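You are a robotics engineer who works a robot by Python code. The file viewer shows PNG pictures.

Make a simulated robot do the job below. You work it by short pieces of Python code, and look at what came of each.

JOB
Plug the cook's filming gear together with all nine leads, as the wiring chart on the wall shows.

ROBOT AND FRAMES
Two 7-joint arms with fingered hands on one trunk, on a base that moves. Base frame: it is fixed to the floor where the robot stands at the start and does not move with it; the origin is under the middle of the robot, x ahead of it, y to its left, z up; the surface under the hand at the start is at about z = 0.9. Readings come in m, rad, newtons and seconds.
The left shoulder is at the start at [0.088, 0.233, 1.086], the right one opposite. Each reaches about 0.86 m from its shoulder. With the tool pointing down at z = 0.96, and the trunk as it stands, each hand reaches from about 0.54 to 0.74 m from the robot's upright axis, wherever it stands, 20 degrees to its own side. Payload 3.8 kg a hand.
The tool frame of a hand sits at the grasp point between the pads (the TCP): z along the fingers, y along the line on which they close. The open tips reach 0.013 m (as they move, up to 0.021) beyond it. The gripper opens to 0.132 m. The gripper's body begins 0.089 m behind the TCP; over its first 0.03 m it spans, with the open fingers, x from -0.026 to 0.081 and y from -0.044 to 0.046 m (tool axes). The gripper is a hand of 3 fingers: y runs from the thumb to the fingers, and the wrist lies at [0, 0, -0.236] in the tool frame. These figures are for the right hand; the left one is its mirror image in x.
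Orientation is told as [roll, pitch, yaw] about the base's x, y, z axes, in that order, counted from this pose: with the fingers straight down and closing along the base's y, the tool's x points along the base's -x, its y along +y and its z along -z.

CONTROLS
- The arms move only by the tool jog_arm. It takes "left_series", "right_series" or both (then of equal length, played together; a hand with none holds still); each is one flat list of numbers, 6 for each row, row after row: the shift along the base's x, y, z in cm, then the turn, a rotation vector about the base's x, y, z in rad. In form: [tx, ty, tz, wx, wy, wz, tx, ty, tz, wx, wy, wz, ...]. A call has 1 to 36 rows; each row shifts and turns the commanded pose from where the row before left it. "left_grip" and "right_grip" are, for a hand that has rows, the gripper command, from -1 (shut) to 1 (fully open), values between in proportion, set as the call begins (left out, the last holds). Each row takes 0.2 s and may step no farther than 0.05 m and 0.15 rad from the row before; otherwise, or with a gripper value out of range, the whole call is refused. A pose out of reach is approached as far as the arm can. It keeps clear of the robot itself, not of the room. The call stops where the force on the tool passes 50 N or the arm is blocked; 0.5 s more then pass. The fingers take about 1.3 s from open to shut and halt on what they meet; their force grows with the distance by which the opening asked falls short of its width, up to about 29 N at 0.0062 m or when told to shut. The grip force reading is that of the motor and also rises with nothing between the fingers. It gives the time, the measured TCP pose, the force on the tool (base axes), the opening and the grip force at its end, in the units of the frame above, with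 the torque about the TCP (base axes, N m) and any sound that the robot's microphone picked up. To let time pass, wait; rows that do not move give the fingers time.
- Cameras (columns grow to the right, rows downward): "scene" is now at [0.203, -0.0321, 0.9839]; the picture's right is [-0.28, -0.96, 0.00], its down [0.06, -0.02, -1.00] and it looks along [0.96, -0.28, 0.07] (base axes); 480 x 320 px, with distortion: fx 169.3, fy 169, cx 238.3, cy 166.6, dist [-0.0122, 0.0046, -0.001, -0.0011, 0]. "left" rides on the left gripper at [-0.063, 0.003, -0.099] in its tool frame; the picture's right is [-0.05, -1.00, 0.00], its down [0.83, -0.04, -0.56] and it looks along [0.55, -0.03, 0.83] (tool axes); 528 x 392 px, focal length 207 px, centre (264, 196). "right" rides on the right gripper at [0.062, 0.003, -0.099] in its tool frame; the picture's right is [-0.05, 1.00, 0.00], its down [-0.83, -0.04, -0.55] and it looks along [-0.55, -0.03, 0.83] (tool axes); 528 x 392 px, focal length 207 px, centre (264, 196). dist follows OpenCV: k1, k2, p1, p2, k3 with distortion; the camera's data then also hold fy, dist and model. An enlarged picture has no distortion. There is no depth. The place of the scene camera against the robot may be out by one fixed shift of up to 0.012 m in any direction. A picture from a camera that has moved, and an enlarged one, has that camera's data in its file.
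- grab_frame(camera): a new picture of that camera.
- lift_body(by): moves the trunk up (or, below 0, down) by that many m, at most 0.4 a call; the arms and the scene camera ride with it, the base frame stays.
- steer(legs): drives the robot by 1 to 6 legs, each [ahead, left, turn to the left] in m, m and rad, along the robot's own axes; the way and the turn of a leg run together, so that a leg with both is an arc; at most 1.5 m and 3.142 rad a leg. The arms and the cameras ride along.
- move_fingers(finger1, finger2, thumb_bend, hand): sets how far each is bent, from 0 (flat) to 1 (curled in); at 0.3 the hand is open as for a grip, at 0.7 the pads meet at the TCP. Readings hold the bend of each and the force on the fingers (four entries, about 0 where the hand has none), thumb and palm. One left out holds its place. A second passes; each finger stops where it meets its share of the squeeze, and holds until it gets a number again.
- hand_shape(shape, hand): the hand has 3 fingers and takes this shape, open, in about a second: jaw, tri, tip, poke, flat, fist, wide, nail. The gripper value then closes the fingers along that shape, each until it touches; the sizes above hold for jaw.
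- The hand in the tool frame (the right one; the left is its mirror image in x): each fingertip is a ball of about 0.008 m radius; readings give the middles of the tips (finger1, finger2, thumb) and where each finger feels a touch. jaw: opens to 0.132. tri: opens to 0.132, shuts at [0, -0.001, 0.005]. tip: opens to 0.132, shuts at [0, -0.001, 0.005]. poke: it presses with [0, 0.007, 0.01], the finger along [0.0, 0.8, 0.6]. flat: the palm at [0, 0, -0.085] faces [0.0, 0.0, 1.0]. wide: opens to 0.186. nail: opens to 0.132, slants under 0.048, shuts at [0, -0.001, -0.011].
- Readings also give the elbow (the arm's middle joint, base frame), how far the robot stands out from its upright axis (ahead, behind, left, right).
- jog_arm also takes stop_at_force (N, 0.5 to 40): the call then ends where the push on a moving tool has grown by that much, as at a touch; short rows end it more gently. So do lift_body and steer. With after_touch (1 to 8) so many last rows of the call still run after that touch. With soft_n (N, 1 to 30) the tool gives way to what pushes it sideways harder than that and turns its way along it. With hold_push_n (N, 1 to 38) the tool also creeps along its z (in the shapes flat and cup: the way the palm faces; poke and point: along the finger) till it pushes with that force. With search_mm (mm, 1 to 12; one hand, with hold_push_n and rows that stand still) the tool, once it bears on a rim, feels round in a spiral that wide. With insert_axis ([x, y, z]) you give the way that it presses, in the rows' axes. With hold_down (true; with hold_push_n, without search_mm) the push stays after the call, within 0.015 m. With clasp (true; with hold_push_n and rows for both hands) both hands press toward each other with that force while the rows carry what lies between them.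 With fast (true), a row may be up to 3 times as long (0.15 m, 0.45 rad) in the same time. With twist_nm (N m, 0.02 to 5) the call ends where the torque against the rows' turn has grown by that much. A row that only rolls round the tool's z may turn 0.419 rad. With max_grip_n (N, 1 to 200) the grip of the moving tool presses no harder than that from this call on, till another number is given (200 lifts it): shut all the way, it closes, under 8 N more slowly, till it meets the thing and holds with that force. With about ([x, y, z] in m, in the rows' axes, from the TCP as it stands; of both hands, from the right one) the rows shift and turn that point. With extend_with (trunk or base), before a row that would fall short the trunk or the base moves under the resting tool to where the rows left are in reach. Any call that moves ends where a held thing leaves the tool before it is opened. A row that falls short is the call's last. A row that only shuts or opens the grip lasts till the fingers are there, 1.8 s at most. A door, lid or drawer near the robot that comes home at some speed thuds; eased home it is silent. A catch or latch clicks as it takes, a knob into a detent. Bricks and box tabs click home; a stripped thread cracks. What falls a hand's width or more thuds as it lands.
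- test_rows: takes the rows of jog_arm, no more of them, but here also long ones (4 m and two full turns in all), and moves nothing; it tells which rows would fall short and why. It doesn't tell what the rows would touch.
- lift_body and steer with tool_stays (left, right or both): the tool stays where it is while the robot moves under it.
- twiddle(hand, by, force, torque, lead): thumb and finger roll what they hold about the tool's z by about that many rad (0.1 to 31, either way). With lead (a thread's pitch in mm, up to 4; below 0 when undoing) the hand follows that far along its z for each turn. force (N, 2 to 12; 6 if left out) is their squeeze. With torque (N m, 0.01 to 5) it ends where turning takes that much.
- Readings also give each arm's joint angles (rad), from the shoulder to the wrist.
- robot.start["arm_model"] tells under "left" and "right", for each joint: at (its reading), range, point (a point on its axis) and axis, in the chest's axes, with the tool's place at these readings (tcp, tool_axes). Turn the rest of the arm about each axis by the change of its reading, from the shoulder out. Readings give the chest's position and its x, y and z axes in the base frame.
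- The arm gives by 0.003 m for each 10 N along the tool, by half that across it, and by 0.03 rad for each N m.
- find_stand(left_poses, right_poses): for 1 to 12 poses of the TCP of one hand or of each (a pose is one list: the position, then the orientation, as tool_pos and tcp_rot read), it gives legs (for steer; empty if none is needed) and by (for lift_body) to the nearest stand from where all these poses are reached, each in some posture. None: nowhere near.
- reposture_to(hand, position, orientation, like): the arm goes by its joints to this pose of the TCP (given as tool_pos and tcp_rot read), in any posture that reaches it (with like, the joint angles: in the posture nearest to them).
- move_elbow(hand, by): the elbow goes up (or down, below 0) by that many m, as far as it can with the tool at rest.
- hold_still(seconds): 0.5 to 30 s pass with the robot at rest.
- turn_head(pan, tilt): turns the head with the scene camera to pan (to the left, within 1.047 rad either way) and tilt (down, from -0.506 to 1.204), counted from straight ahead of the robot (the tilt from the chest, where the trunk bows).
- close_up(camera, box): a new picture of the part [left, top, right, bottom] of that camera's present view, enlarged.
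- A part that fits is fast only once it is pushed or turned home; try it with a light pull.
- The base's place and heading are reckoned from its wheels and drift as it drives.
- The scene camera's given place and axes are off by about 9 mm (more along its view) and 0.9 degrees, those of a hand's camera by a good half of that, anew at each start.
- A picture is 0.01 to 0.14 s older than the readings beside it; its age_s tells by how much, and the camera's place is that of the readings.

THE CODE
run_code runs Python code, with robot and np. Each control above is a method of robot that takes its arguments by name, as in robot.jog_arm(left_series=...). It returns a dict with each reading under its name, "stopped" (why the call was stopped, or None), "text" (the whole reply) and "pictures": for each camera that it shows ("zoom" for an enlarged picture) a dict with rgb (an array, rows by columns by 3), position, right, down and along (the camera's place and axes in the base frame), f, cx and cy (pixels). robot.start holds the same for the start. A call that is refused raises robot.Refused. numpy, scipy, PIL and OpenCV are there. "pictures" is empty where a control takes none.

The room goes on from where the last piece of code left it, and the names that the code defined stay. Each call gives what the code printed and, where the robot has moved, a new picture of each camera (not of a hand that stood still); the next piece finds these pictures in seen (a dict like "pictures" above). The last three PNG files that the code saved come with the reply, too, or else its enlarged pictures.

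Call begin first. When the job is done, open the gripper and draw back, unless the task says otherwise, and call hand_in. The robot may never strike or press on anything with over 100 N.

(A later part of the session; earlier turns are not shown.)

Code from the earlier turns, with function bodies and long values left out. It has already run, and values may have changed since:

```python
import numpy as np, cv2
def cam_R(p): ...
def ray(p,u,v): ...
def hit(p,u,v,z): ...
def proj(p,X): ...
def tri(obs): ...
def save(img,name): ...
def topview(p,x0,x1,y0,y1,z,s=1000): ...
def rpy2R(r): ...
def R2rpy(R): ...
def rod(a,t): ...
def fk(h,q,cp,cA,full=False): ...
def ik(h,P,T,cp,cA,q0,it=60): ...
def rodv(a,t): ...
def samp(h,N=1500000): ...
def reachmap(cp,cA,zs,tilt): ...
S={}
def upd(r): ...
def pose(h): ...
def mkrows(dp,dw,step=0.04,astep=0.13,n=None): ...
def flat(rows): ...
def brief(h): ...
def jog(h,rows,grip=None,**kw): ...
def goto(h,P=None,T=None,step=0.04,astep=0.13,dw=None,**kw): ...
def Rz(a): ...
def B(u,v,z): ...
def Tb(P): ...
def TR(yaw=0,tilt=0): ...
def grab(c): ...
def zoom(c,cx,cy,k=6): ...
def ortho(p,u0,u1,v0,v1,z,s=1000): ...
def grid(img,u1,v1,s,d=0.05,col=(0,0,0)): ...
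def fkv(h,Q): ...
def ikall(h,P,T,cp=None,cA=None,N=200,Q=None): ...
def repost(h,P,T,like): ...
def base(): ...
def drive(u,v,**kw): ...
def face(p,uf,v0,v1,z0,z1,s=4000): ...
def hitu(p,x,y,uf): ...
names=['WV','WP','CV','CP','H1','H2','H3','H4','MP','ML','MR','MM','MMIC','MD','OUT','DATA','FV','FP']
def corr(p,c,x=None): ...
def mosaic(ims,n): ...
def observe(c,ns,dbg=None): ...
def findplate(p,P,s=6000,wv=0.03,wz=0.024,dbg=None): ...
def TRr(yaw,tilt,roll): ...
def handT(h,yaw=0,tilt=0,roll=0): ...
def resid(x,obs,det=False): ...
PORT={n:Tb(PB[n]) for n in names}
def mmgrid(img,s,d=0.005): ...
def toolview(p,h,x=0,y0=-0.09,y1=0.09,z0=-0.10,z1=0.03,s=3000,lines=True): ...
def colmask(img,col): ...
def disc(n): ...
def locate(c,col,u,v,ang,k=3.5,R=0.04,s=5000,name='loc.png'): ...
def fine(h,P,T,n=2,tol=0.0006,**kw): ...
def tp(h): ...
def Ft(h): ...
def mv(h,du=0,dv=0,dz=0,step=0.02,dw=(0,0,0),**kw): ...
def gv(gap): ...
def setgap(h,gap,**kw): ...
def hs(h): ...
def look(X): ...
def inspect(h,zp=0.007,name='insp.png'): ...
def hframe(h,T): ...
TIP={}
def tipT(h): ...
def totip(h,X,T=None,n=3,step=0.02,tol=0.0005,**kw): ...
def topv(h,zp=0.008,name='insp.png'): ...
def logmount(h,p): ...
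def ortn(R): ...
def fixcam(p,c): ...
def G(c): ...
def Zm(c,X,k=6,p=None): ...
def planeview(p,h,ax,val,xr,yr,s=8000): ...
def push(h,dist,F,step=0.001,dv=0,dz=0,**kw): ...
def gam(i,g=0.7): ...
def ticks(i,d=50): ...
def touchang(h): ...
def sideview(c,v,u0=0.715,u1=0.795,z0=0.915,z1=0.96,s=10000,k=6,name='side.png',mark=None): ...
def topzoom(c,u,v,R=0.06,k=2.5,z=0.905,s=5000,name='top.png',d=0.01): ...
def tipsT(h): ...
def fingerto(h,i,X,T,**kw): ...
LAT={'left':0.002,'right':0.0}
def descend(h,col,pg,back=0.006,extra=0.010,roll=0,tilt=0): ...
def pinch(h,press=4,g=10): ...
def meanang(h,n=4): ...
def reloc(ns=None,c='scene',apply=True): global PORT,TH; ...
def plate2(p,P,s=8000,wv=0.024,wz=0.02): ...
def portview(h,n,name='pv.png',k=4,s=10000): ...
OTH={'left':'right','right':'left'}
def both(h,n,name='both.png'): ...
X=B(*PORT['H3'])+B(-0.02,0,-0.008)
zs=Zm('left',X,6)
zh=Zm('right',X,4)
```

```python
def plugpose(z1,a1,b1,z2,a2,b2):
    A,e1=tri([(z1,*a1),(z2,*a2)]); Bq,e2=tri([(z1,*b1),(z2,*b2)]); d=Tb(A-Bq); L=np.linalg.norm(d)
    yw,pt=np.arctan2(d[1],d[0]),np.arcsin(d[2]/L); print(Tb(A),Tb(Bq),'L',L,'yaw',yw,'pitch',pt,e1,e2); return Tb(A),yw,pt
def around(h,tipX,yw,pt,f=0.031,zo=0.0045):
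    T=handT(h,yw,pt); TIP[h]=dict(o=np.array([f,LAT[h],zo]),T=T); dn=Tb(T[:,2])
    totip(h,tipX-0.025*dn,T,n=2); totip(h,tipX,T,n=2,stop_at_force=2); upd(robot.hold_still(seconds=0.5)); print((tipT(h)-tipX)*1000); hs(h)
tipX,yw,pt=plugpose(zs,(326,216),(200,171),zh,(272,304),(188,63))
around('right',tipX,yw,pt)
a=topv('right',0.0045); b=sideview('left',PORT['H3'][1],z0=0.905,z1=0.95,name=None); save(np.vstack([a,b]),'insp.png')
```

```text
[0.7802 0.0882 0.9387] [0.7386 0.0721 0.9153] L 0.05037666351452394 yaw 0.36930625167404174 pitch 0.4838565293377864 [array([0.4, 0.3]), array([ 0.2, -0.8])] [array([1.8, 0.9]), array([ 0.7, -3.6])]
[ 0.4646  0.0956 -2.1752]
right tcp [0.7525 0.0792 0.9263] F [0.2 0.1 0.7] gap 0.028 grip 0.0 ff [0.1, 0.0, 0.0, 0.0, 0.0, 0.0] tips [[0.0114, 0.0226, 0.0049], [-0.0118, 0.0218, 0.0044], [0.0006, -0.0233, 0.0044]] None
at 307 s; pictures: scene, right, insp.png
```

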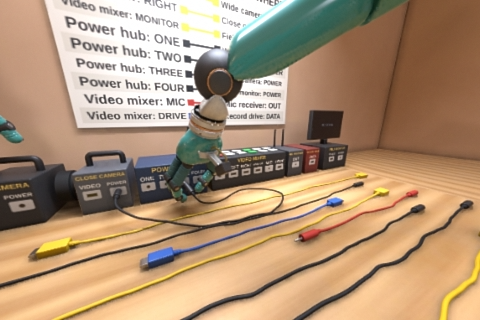

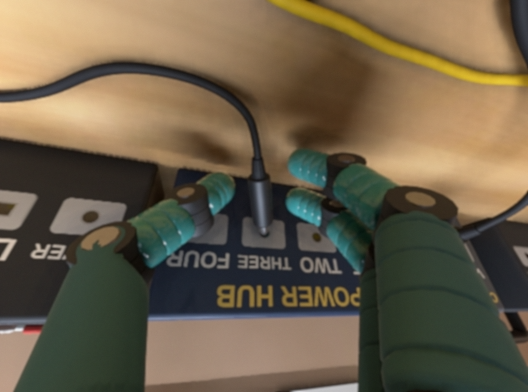

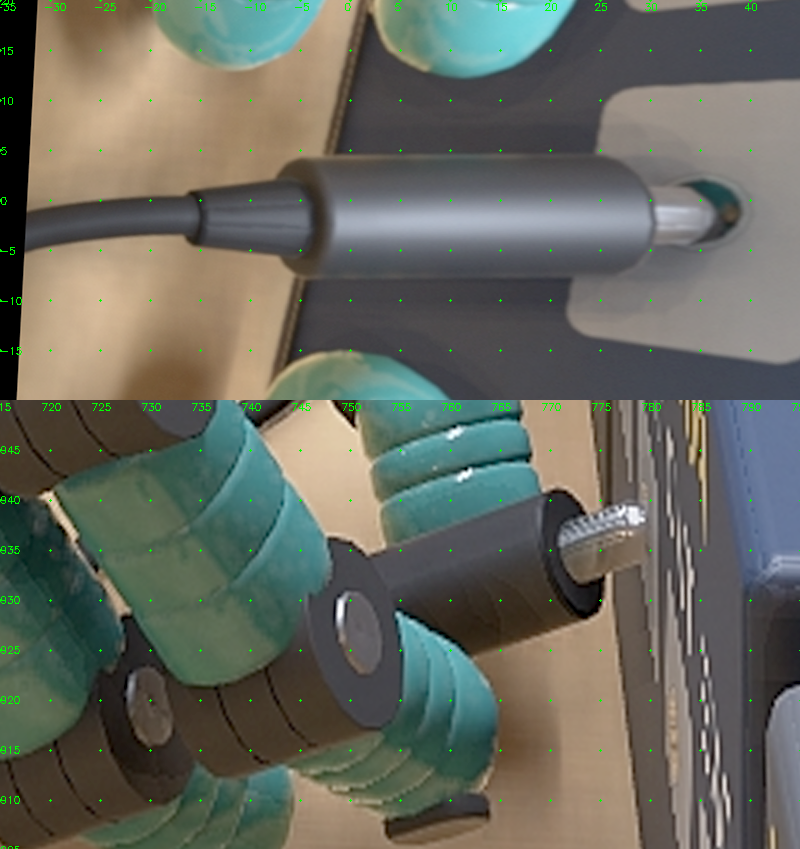

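```python
Tq=TIP['right']['T']; Hf=hframe('right',Tq); d=Tb(Hf@np.array([0.001,0,-0.0025]))
mv('right',*d); a=topv('right',0.0045)
r=jog('right',[[0]*6],grip=-1,max_grip_n=15); print(meanang('right')); hs('right')
b=topv('right',0.0045); save(np.vstack([a,b]),'insp.png')
```

```text
[2. 6. 6.]
right tcp [0.7496 0.0787 0.9293] F [-0.9 -0.1 -1.3] gap 0.0056 grip 15.0 ff [6.4, 7.4, 0.0, 0.0, 14.2, 0.0] tips [[0.0116, 0.0103, 0.005], [-0.012, 0.0119, 0.005], [0.0001, -0.0106, 0.0037]] None
at 311 s; pictures: scene, right, insp.png
```

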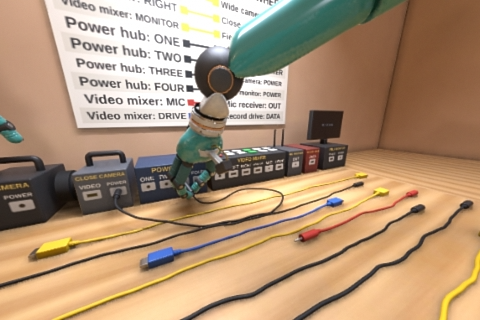

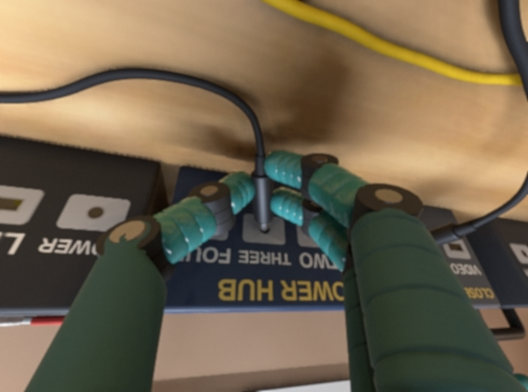

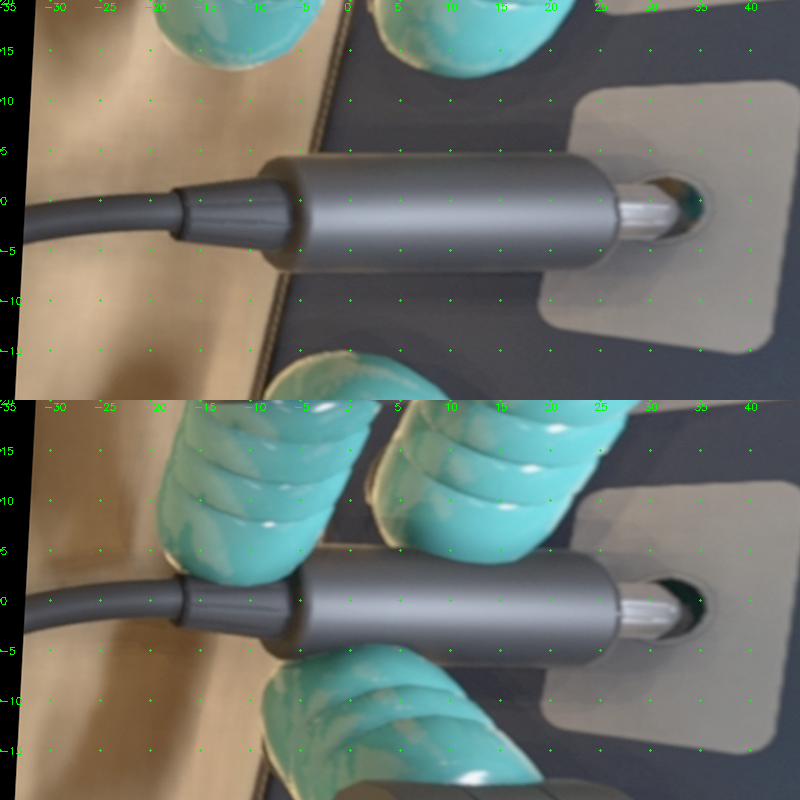

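```python
TIP['right']=dict(o=np.array([0.0325,-0.001,0.005]),T=handT('right',0.02,0))
mv('right',-0.006,-0.002,-0.001)
totip('right',PORT['H3']+[-0.006,0.001,0],n=2); upd(robot.hold_still(seconds=0.5)); print(meanang('right',2)); d=both('right','H3')
```

```text
[-4.  5. 17.]
plate [0.78   0.0877 0.9387] w 0.0275 hole-tip mm [ 4.9 -0.8 -1.8]
at 317 s; pictures: scene, right, both.png
```

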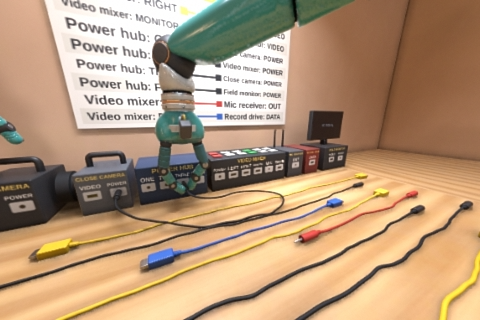

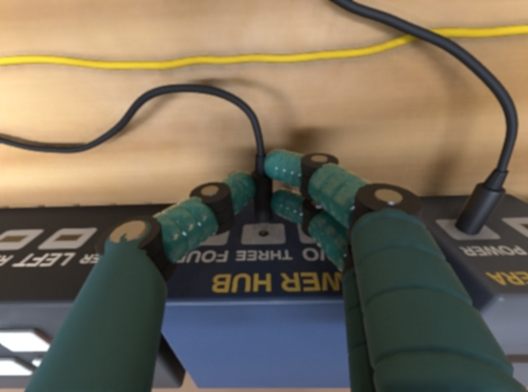

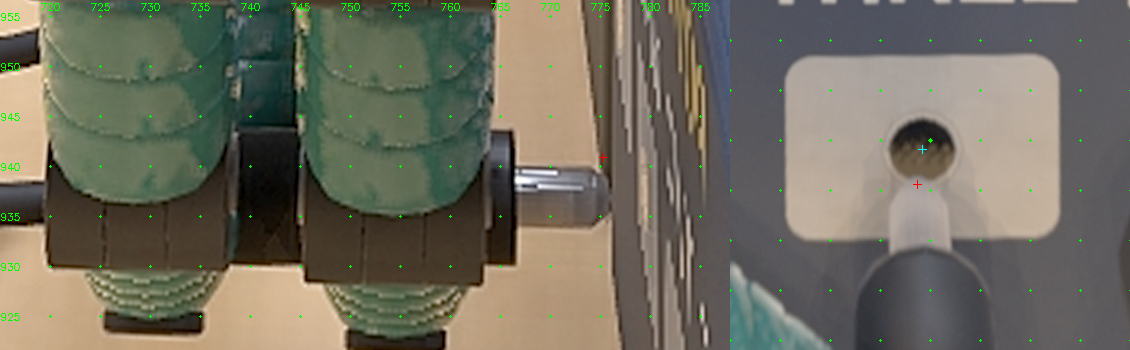

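```python
mv('right',0,-0.0003,0.0006)
r=jog('right',[[0]*6],grip=-1,max_grip_n=22); hs('right')
r=push('right',0.017,16); print(r.get('heard'),touchang('right')); hs('right'); d=both('right','H3')
```

```text
right tcp [0.7429 0.0887 0.9459] F [ 0.9 -0.4  0.4] gap 0.0048 grip 22.0 ff [9.2, 9.8, 0.0, 0.1, 18.7, 0.1] tips [[0.0116, 0.0103, 0.005], [-0.0122, 0.0115, 0.0051], [0.0001, -0.0106, 0.0037]] None
moved [14.3  0.9  1.1] F [-8.4 -2.3 -0.3] gap 0.0048  ['heard: snap']
snap [6.0, 0.0, 9.0]
right tcp [0.7572 0.0895 0.947 ] F [-8.4 -2.3 -0.3] gap 0.0048 grip 22.5 ff [10.5, 9.2, 0.0, 0.1, 21.0, 0.0] tips [[0.0116, 0.0103, 0.005], [-0.0116, 0.0114, 0.0048], [0.0001, -0.0106, 0.0037]] None
no plate; map-tip mm [-9.3 -2.5 -2. ]
at 326 s; pictures: scene, right, both.png
```

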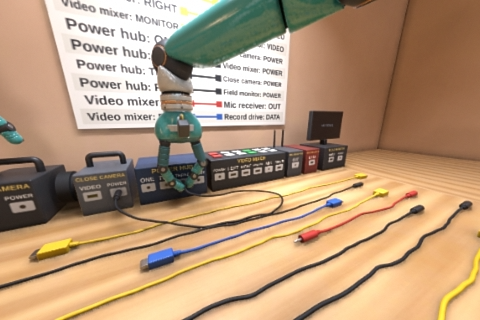

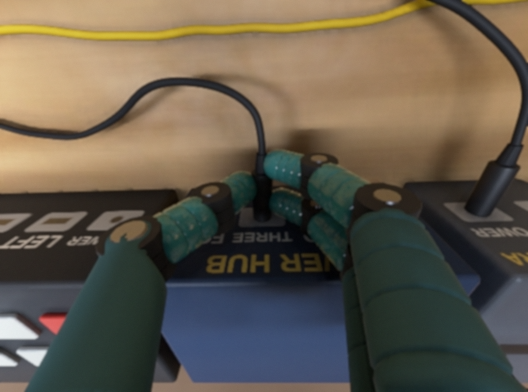

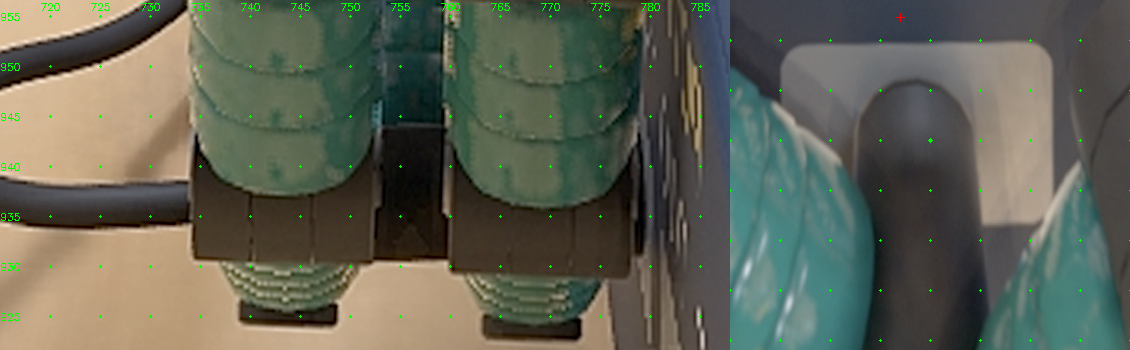

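```python
DONE=['CP']
def finish(h,n,gap,pull=2.0,up=0.04):
    for i in range(8):
        r=jog(h,mkrows(B(-0.001 if Ft(h)[0]<-1.5 else -0.0007,0,0),[0,0,0],n=1)+[[0]*6]*2); f=Tb(r[h+'_mean force']); print(f.round(1),r.get('heard') or '',end=' ')
        if f[0]>pull: break
    print(); mv(h,0.0007,0,0)
    if f[0]<=pull: print('NOT HOLDING'); return
    if gap is None: return
    setgap(h,gap); hs(h)
    r=jog(h,mkrows(B(-0.003,0,up),[0,0,0],step=0.004),stop_at_force=4); print(r['stopped'],r.get('heard')); upd(robot.hold_still(seconds=0.5))
    both(h,n); DONE.append(n)
finish('right','H3',0.022)
def overview(name='over.png',u0=0.36,u1=0.83,v0=-0.56,v1=0.48,s=1050,cs=('left','right')):
    ims=[];ws=[]
    for c in cs:
        p=G(c); im=ortho(p,u0,u1,v0,v1,0.903,s).astype(np.float32)
        q=dict(p); m=np.ones(p['rgb'].shape[:2],np.uint8)
        m[135:,380:]=0; m[140:,:160]=0
        m=cv2.distanceTransform(np.pad(m,1),cv2.DIST_L2,3)[1:-1,1:-1]; q['rgb']=np.minimum(m,60).astype(np.float32)+0.01
        ims.append(im); ws.append(np.maximum(ortho(q,u0,u1,v0,v1,0.903,s),0))
    k=np.argmax(ws,0); out=np.take_along_axis(np.array(ims),k[None,...,None],0)[0].astype(np.uint8)
    out=grid(out,u1,v1,s,0.05,(0,120,0)); save(out,name)
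mv('right',-0.04,0,0.06); upd(robot.hand_shape(shape='jaw',hand='right'))
goto('left',B(0.70,0.40,1.12),handT('left',-0.8,0)); goto('left',B(0.66,0.24,1.15),handT('left',0,-0.3))
goto('right',B(0.66,-0.2,1.15),handT('right',0,-0.3)); upd(robot.hold_still(seconds=0.5)); overview()
```

```text
[-6.2 -1.   0.1]  [-4.   0.1 -0.8]  [-3.2  0.5 -0. ]  [-1.8  1.6 -0.4]  [0.1 1.9 1.2]  [2.5 0.9 1.1]  
right tcp [0.7545 0.0887 0.9454] F [-0.7 -0.4 -0.2] gap 0.0237 grip 0.1 ff [0.1, 0.1, 0.1, 0.1, 0.1, 0.1] tips [[0.0128, 0.0186, 0.0048], [-0.0116, 0.0198, 0.0049], [0.0003, -0.0213, 0.0031]] None
None None
plate [0.78   0.0879 0.9409] w 0.0272 hole-tip mm [ -6.   -1.2 -39.6]
at 343 s; pictures: scene, right, left, both.png, over.png
```

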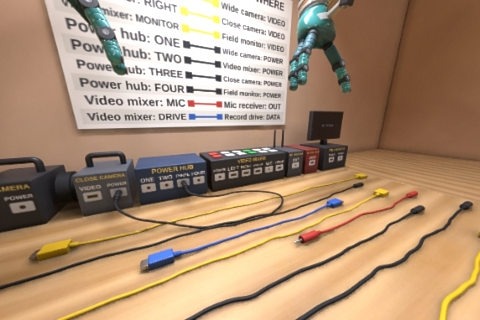

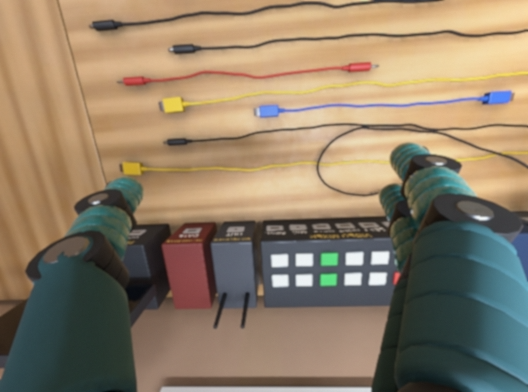

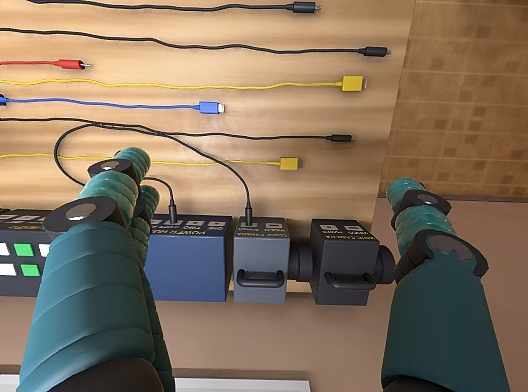

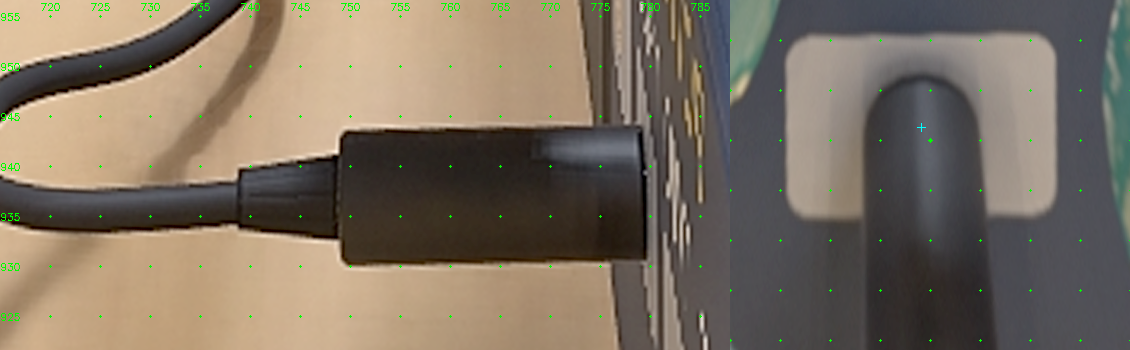

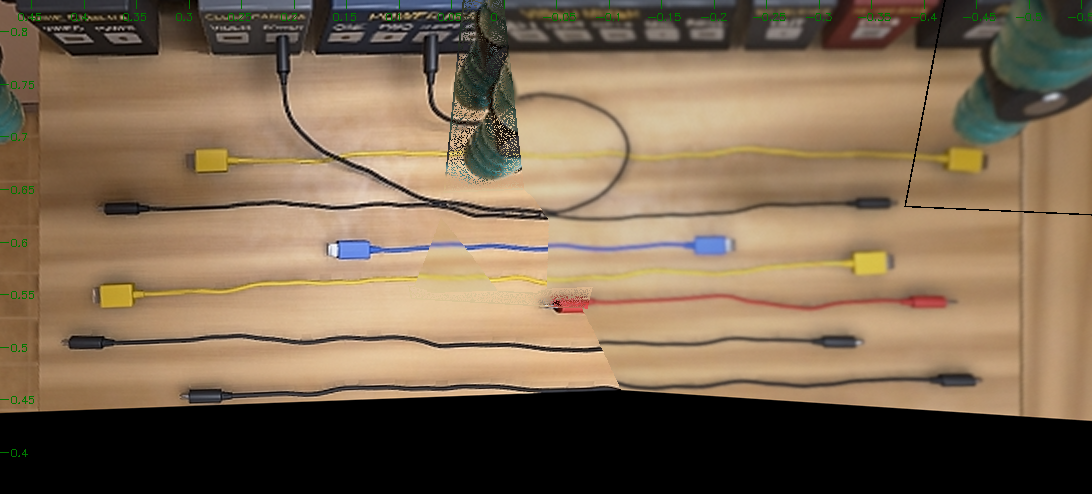

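```python
def hover(h,col,u,v,ang,zh=0.975,name='loc.png'):
    d=np.array([np.cos(ang),np.sin(ang)])
    goto(h,B(*(np.array([u,v])-0.012*d),max(zh,1.0)),handT(h,ang)); goto(h,B(*(np.array([u,v])-0.012*d),zh),handT(h,ang)); upd(robot.hold_still(seconds=0.5))
    if S['stopped'] or np.linalg.norm(tp(h)-np.r_[np.array([u,v])-0.012*d,zh])>0.005: brief(h)
    return locate(h,col,u,v,ang,k=2.5,name=name)
upd(robot.turn_head(pan=0.2,tilt=0.45))
pg=hover('left','yellow',0.678,0.28,np.pi/2)
descend('left','yellow',pg); a=topv('left',0.008)
```

```text
plug [0.6772 0.2788 1.5827] size 0.0364 0.0223
touch z 0.9145 True err [-0.0013  0.0004]
left tcp [0.678  0.2732 0.9145] F [ 0.3 -0.3  0.9] gap 0.0311 grip 0.1 ff [0.0, 0.5, 0.1, 0.1, 0.0, 0.0] tips [[-0.012, 0.0242, 0.0054], [0.0122, 0.0225, 0.0039], [-0.0008, -0.0248, 0.0048]] stopped in row 10 (left hand): the force on the tool changed by as much as was asked; the commanded pose now lies on the row's line, as far along as the tool got
at 357 s; pictures: scene, left, loc.png, insp.png
```

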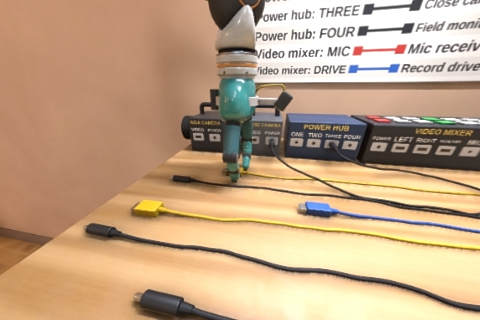

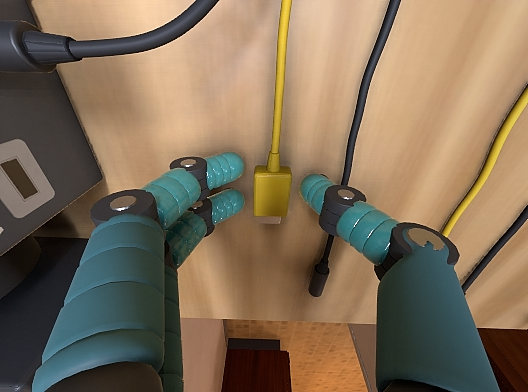

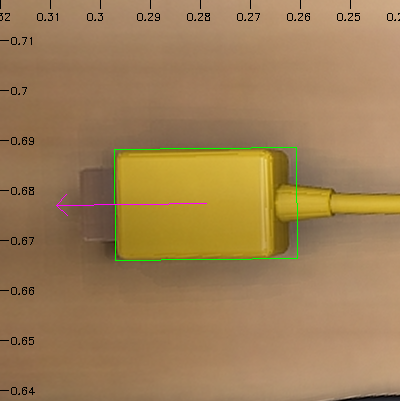

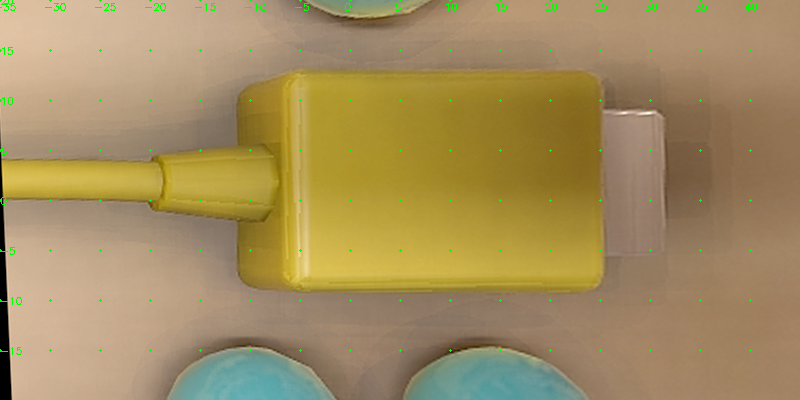

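```python
pinch('left',3,12)
mv('left',dz=0.035,step=0.008); print(meanang('left',3)); hs('left')
goto('left',B(0.68,0.26,0.965),handT('left',1.75),step=0.015,astep=0.08)
zs,zh=inspect('left',0.008)
```

```text
pressed [0.6782 0.2731 0.9143] [-0.1  0.5  3.7]
left tcp [0.6778 0.2728 0.9145] F [-2.   0.4  1.9] gap 0.0175 grip 12.3 ff [1.4, 1.3, 0.0, 0.0, 5.1, 0.0] tips [[-0.0114, 0.0174, 0.005], [0.0116, 0.0173, 0.0047], [-0.0002, -0.0175, 0.0032]] None
[-9.0, 7.0, 68.0]
[ 5. -3. -5.]
left tcp [0.678  0.2725 0.9488] F [-0.2  0.8 -0.8] gap 0.017 grip 8.5 ff [3.2, 4.8, 0.0, 0.0, 8.3, 0.0] tips [[-0.0115, 0.0162, 0.0048], [0.0118, 0.0162, 0.0053], [0.0006, -0.0163, 0.0043]] None
at 365 s; pictures: scene, left, insp.png
```

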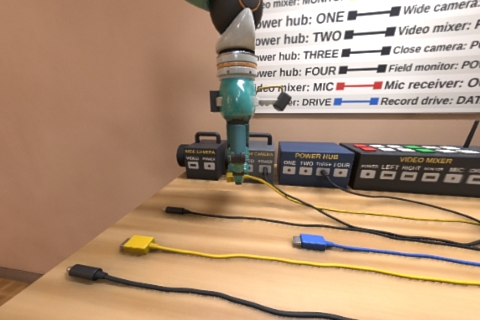

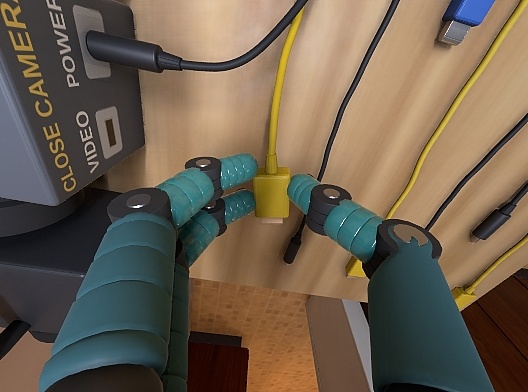

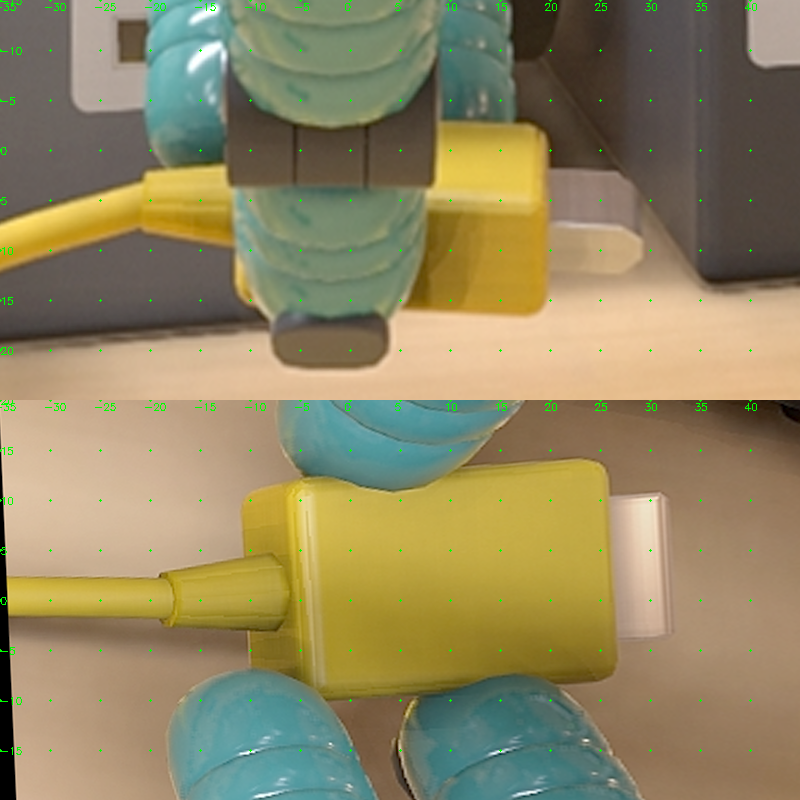

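```python
def viewer(h,n,dist=0.24,z=1.045,u=0.757,tilt=0.3):
    sg=1 if h=='left' else -1; v=PORT[n][1]+sg*dist; Tv=handT(h,-sg*np.pi/2,tilt); u=u+PORT[n][0]-0.78
    goto(h,B(u-0.06,v,max(z+0.03,tp(h)[2]-0.03)),Tv); goto(h,B(u,v,z),Tv)
    if np.linalg.norm(tp(h)-[u,v,z])>0.005 or S['stopped']: brief(h)
r=jog('left',[[0]*6],grip=-1,max_grip_n=20); hs('left')
TIP['left']=dict(o=np.array([0.0305,0.0035,0.0075]),T=handT('left',-0.06,0.02))
goto('left',B(0.71,0.26,0.96),handT('left',0.5),step=0.015,astep=0.08)
totip('left',PORT['CV']+[-0.022,0,0.006],n=1,step=0.01,astep=0.08)
viewer('right','CV',0.26)
totip('left',PORT['CV']+[-0.007,0,0],n=2,stop_at_force=3); upd(robot.hold_still(seconds=0.5)); hs('left'); d=both('left','CV'); topv('left',0.008)
```

```text
left tcp [0.6818 0.2608 0.9622] F [-0.1  0.2 -1. ] gap 0.0168 grip 14.1 ff [4.7, 6.7, 0.1, 0.0, 11.9, 0.0] tips [[-0.0117, 0.015, 0.0036], [0.0122, 0.0155, 0.0044], [0.0006, -0.0163, 0.0043]] None
left tcp [0.7434 0.2557 0.9457] F [-0.5  0.  -0.3] gap 0.0143 grip 13.6 ff [5.0, 7.5, 0.0, 0.0, 11.1, 0.1] tips [[-0.013, 0.0123, 0.0042], [0.0122, 0.0155, 0.0044], [0.0001, -0.0154, 0.0037]] None
plate [0.7804 0.2591 0.9401] w 0.0278 hole-tip mm [6.5 0.9 0.8]
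at 378 s; pictures: scene, right, left, both.png, insp.png
```

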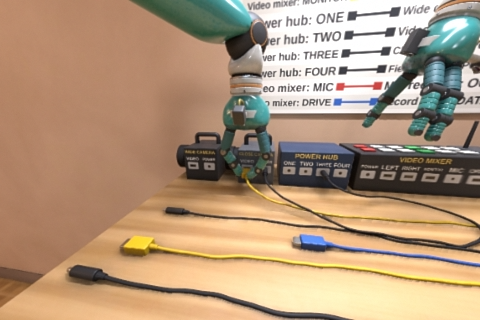

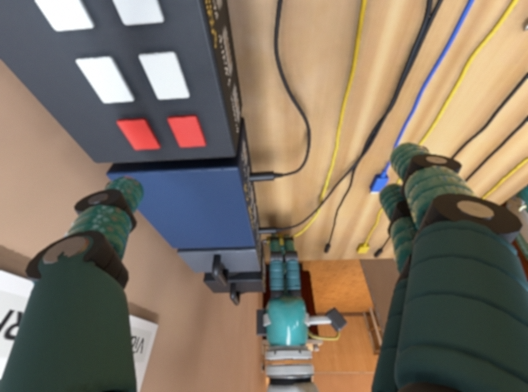

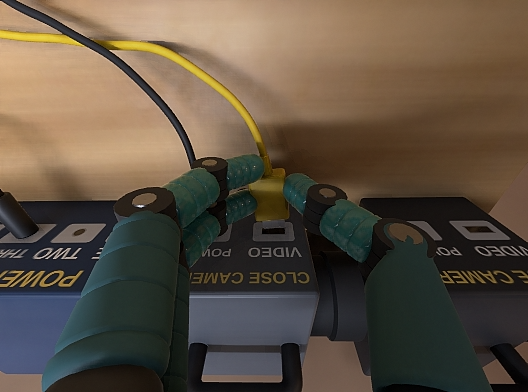

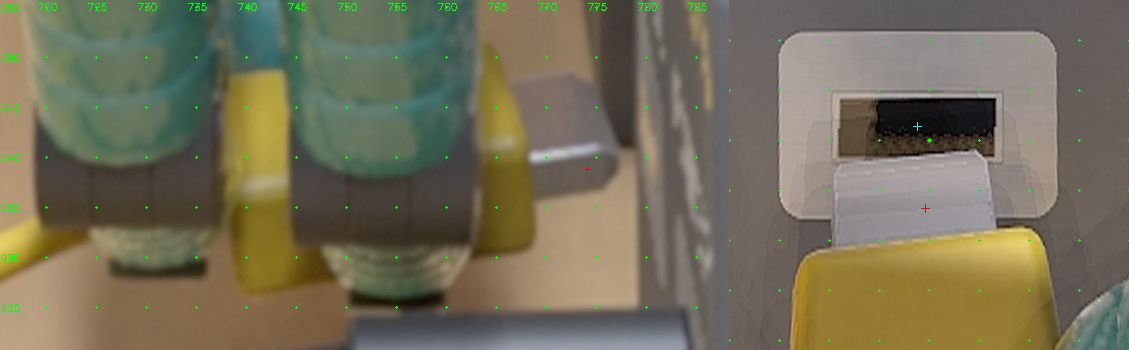

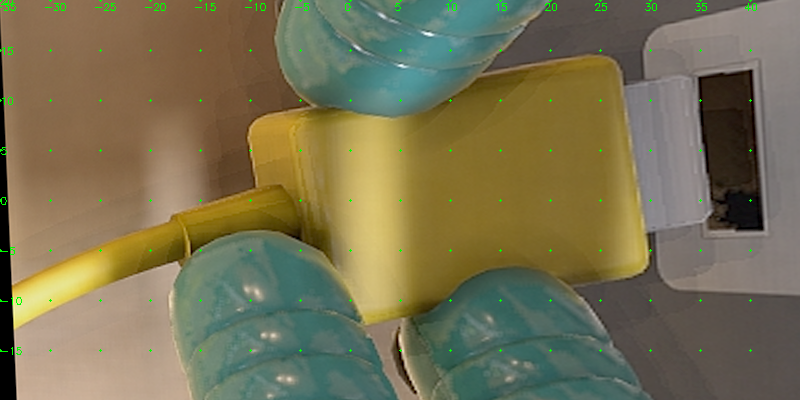

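```python
TIP['left']=dict(o=np.array([0.0335,0.005,0.0045]),T=handT('left',-0.165,-0.08))
mv('left',-0.003,0,0)
totip('left',PORT['CV']+[-0.006,0.001,0],n=2,stop_at_force=3); upd(robot.hold_still(seconds=0.5)); hs('left'); d=both('left','CV'); topv('left',0.008)
```

```text
left tcp [0.743  0.2591 0.9457] F [-0.3 -0.3 -0.2] gap 0.0143 grip 14.5 ff [4.9, 7.6, 0.0, 0.0, 11.1, 0.0] tips [[-0.013, 0.0123, 0.0042], [0.0122, 0.0155, 0.0044], [-0.0003, -0.0143, 0.0037]] None
plate [0.7804 0.259  0.94  ] w 0.0278 hole-tip mm [4.3 0.6 2.6]
at 381 s; pictures: scene, left, both.png, insp.png
```

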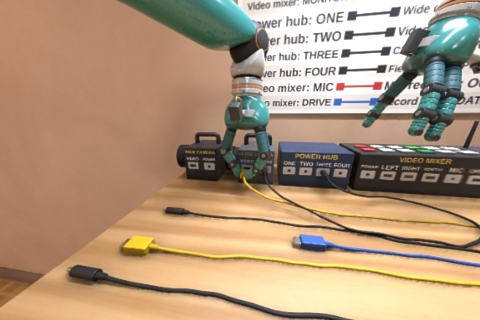

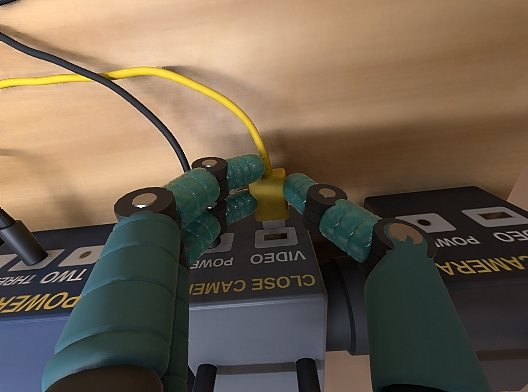

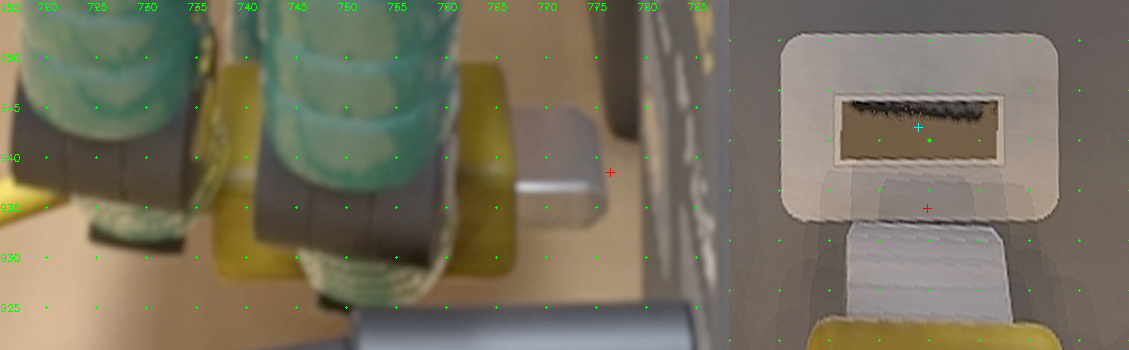

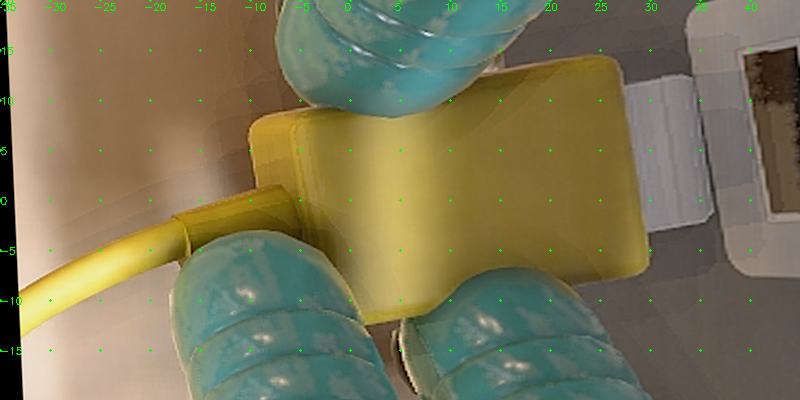

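```python
mv('left',0.0035,0.0008,0.0025,stop_at_force=3); upd(robot.hold_still(seconds=0.5)); d=both('left','CV')
```

```text
plate [0.7804 0.258  0.94  ] w 0.028 hole-tip mm [ 1.4  0.  -0.5]
at 382 s; pictures: scene, left, both.png
```

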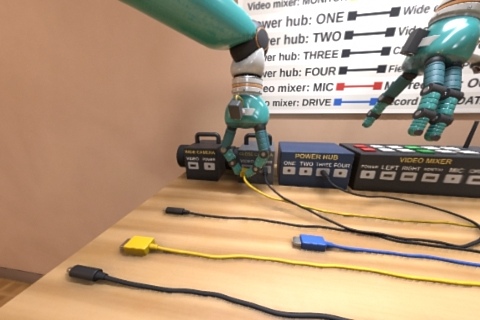

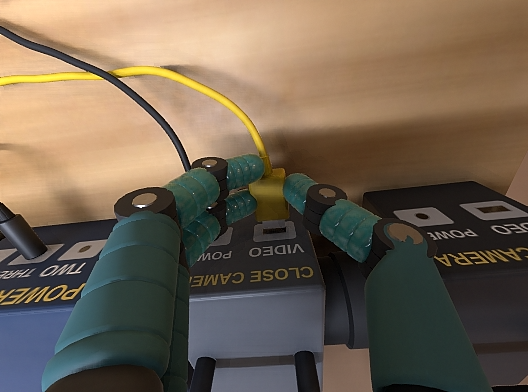

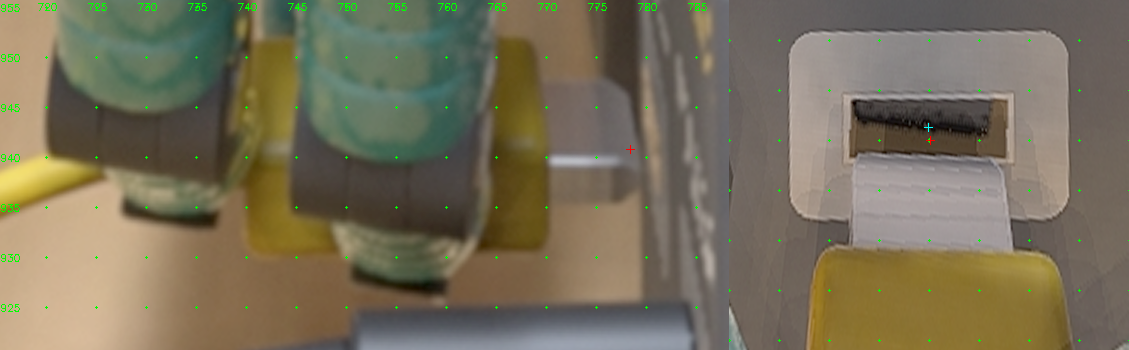

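```python
r=push('left',0.008,5,dz=0.0005); d=both('left','CV'); hs('left')
```

```text
moved [ 4.6  1.6 -0.1] F [-1.9 -0.3 -0.8] gap 0.0132 stopped in row 9 (left hand): the force on the tool changed  []
plate [0.7804 0.2587 0.9399] w 0.0279 hole-tip mm [-3.3 -0.8 -0.8]
left tcp [0.7497 0.26   0.9479] F [-1.9 -0.3 -0.8] gap 0.0132 grip 19.9 ff [8.3, 10.5, 0.1, 0.0, 16.8, 0.0] tips [[-0.013, 0.0123, 0.0042], [0.0121, 0.0161, 0.0052], [-0.0001, -0.0121, 0.003]] stopped in row 9 (left hand): the force on the tool changed by as much as was asked; the commanded pose now lies on the row's line, as far along as the tool got
at 385 s; pictures: scene, left, both.png
```

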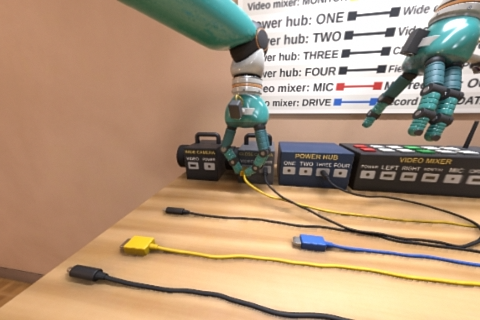

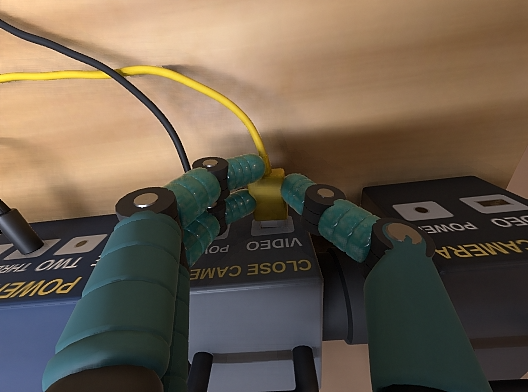

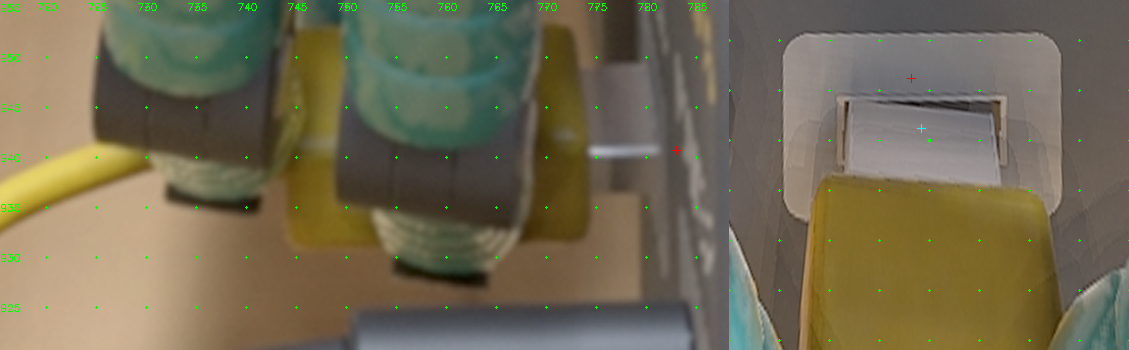

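```python
r=push('left',0.011,15); d=both('left','CV'); hs('left')
```

```text
moved [ 0.3 -0.3 -0.2] F [-6.   0.7  1.2] gap 0.0128 stopped in row 8 (left hand): the force on the tool changed  []
plate [0.7804 0.259  0.9407] w 0.0278 hole-tip mm [-3.9 -0.5  0.1]
left tcp [0.75   0.2597 0.9477] F [-6.   0.7  1.2] gap 0.0128 grip 20.7 ff [10.0, 10.2, 0.1, 0.0, 17.6, 0.0] tips [[-0.013, 0.0123, 0.0042], [0.0121, 0.0161, 0.0052], [-0.0001, -0.0121, 0.003]] stopped in row 8 (left hand): the force on the tool changed by as much as was asked; the commanded pose now lies on the row's line, as far along as the tool got
at 387 s; pictures: scene, both.png
```

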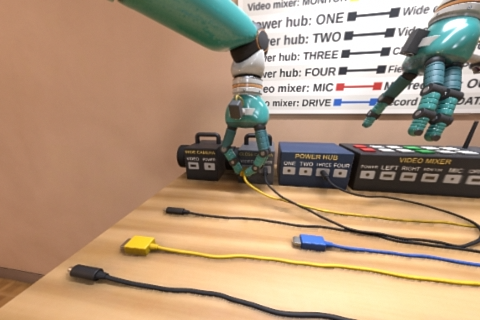

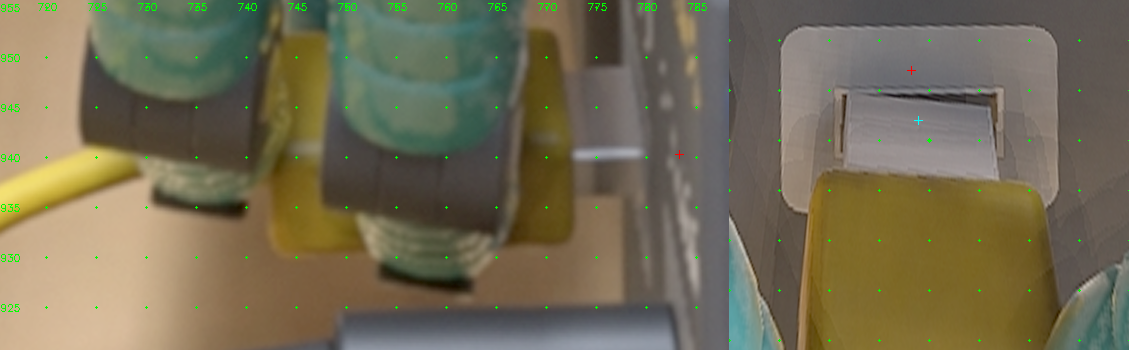

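```python
print(Tb(S['left_moment']))
def rot_tip(h,w,d=(0,0,0),n=3,**kw):
    P,T=pose(h); o=hframe(h,T)@TIP[h]['o']
    return jog(h,mkrows(B(*d),B(*w),n=n),about=[float(x) for x in o],**kw)
mv('left',-0.0025,0,0); print(Ft('left'))
rot_tip('left',(-0.08,0,0)); upd(robot.hold_still(seconds=0.5)); print(Ft('left')); d=both('left','CV',None); a=both.img
r=push('left',0.012,12); d=both('left','CV',None); hs('left'); save(np.vstack([a,both.img]),'both.png'); print(Tb(S['left_moment']))
```

```text
[-0.0031  0.0095 -0.01  ]
[-2.4372 -0.2647 -0.2   ]
[-3.8846  0.6326  0.    ]
plate [0.7804 0.2585 0.9391] w 0.028 hole-tip mm [-3.2 -0.8 -1.4]
moved [ 4.4 -0.2  0.6] F [-2.6  0.7 -0.8] gap 0.0123 stopped in row 10 (left hand): the force on the tool changed []
plate [0.7804 0.2583 0.9394] w 0.0279 hole-tip mm [-7.4 -0.3 -1. ]
left tcp [0.7543 0.2604 0.9483] F [-2.6  0.7 -0.8] gap 0.0123 grip 19.4 ff [9.7, 10.6, 0.1, 0.0, 17.3, 0.0] tips [[-0.013, 0.0123, 0.0042], [0.0117, 0.0163, 0.0056], [-0.0001, -0.0121, 0.003]] stopped in row 10 (left hand): the force on the tool changed by as much as was asked; the commanded pose now lies on the row's line, as far along as the tool got
[-0.0283  0.0224  0.03  ]
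at 391 s; pictures: scene, left, both.png
```

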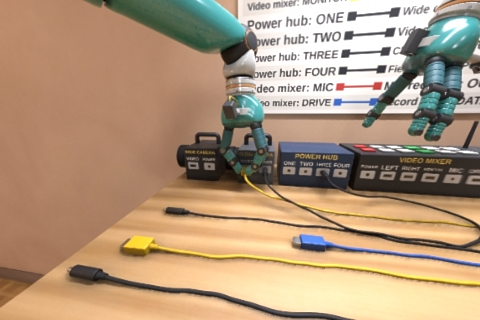

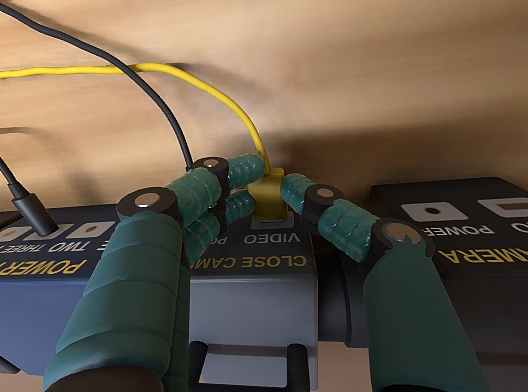

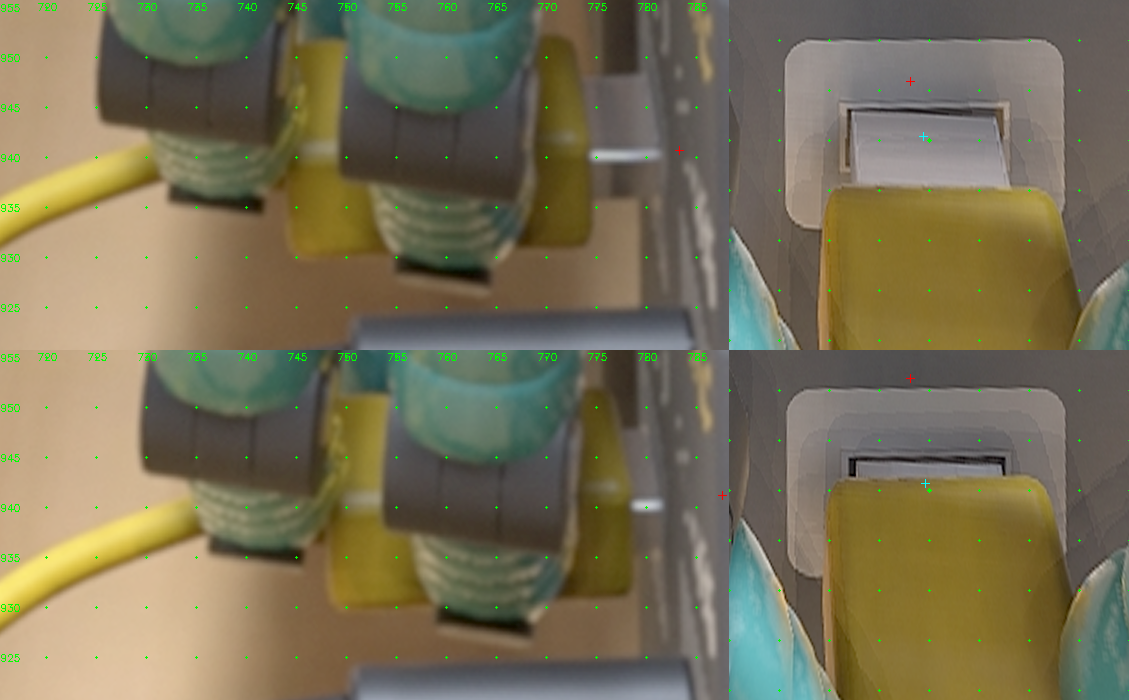

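```python
r=push('left',0.010,20); d=both('left','CV'); hs('left'); print(Tb(S['left_moment']))
```

```text
moved [ 2.  -0.1  0.6] F [-13.2   1.    1.4] gap 0.0123  ['heard: snap']
plate [0.7804 0.2587 0.9327] w 0.0281 hole-tip mm [-9.9 -0.4 -8. ]
left tcp [0.7563 0.2603 0.9489] F [-13.2   1.    1.4] gap 0.0123 grip 20.4 ff [13.9, 10.5, 0.0, 0.0, 17.6, 0.1] tips [[-0.013, 0.0123, 0.0042], [0.0117, 0.0163, 0.0056], [-0.0001, -0.0121, 0.003]] None
[-0.0026  0.0728 -0.02  ]
at 393 s; pictures: scene, left, both.png
```

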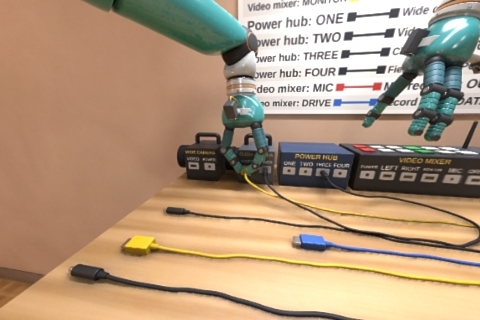

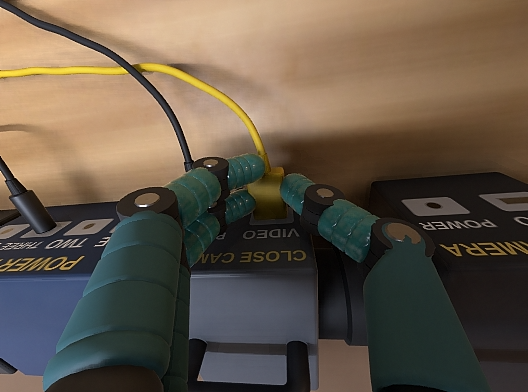

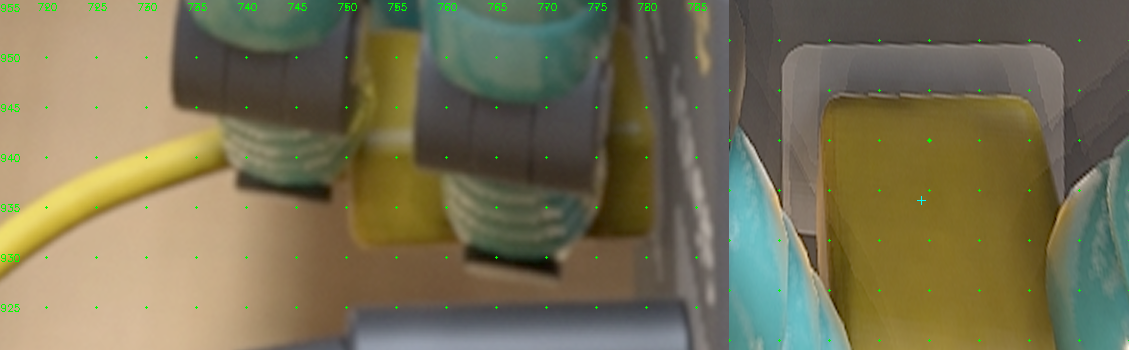

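```python
finish('left','CV',0.029)
def park(h,v=None,z=1.10):
    if tp(h)[2]<1.03: goto(h,B(min(tp(h)[0],0.715),tp(h)[1],1.04))
    if S[h+'_finger_gap']<0.12 or S[h+'_shape']!='jaw': upd(robot.hand_shape(shape='jaw',hand=h))
    b=base(); goto(h,B(b[0]+0.50,b[1]+(0.24 if h=='left' else -0.24) if v is None else v,z),handT(h,0))
park('left'); park('right')
drive(0.17,0.02); upd(robot.turn_head(pan=-0.5,tilt=0.4))
pg=hover('right','yellow',0.675,-0.437,-np.pi/2)
```

```text
[-12.3   0.5   1.7]  [-10.9   0.6   1.7]  [-10.1   0.5   0.8]  [-8.2  0.2  0.4]  [-5.6  0.4  0.5]  [-3.6 -0.1  0.4]  [-1.4 -0.4 -0.3]  [-1.2 -0.1  0.2]  
NOT HOLDING
base [0.1718 0.0142 0.0136] None
plug [ 0.6765 -0.4092 -3.1416] size 0.0214 0.0204
at 415 s; pictures: scene, right, left, loc.png
```

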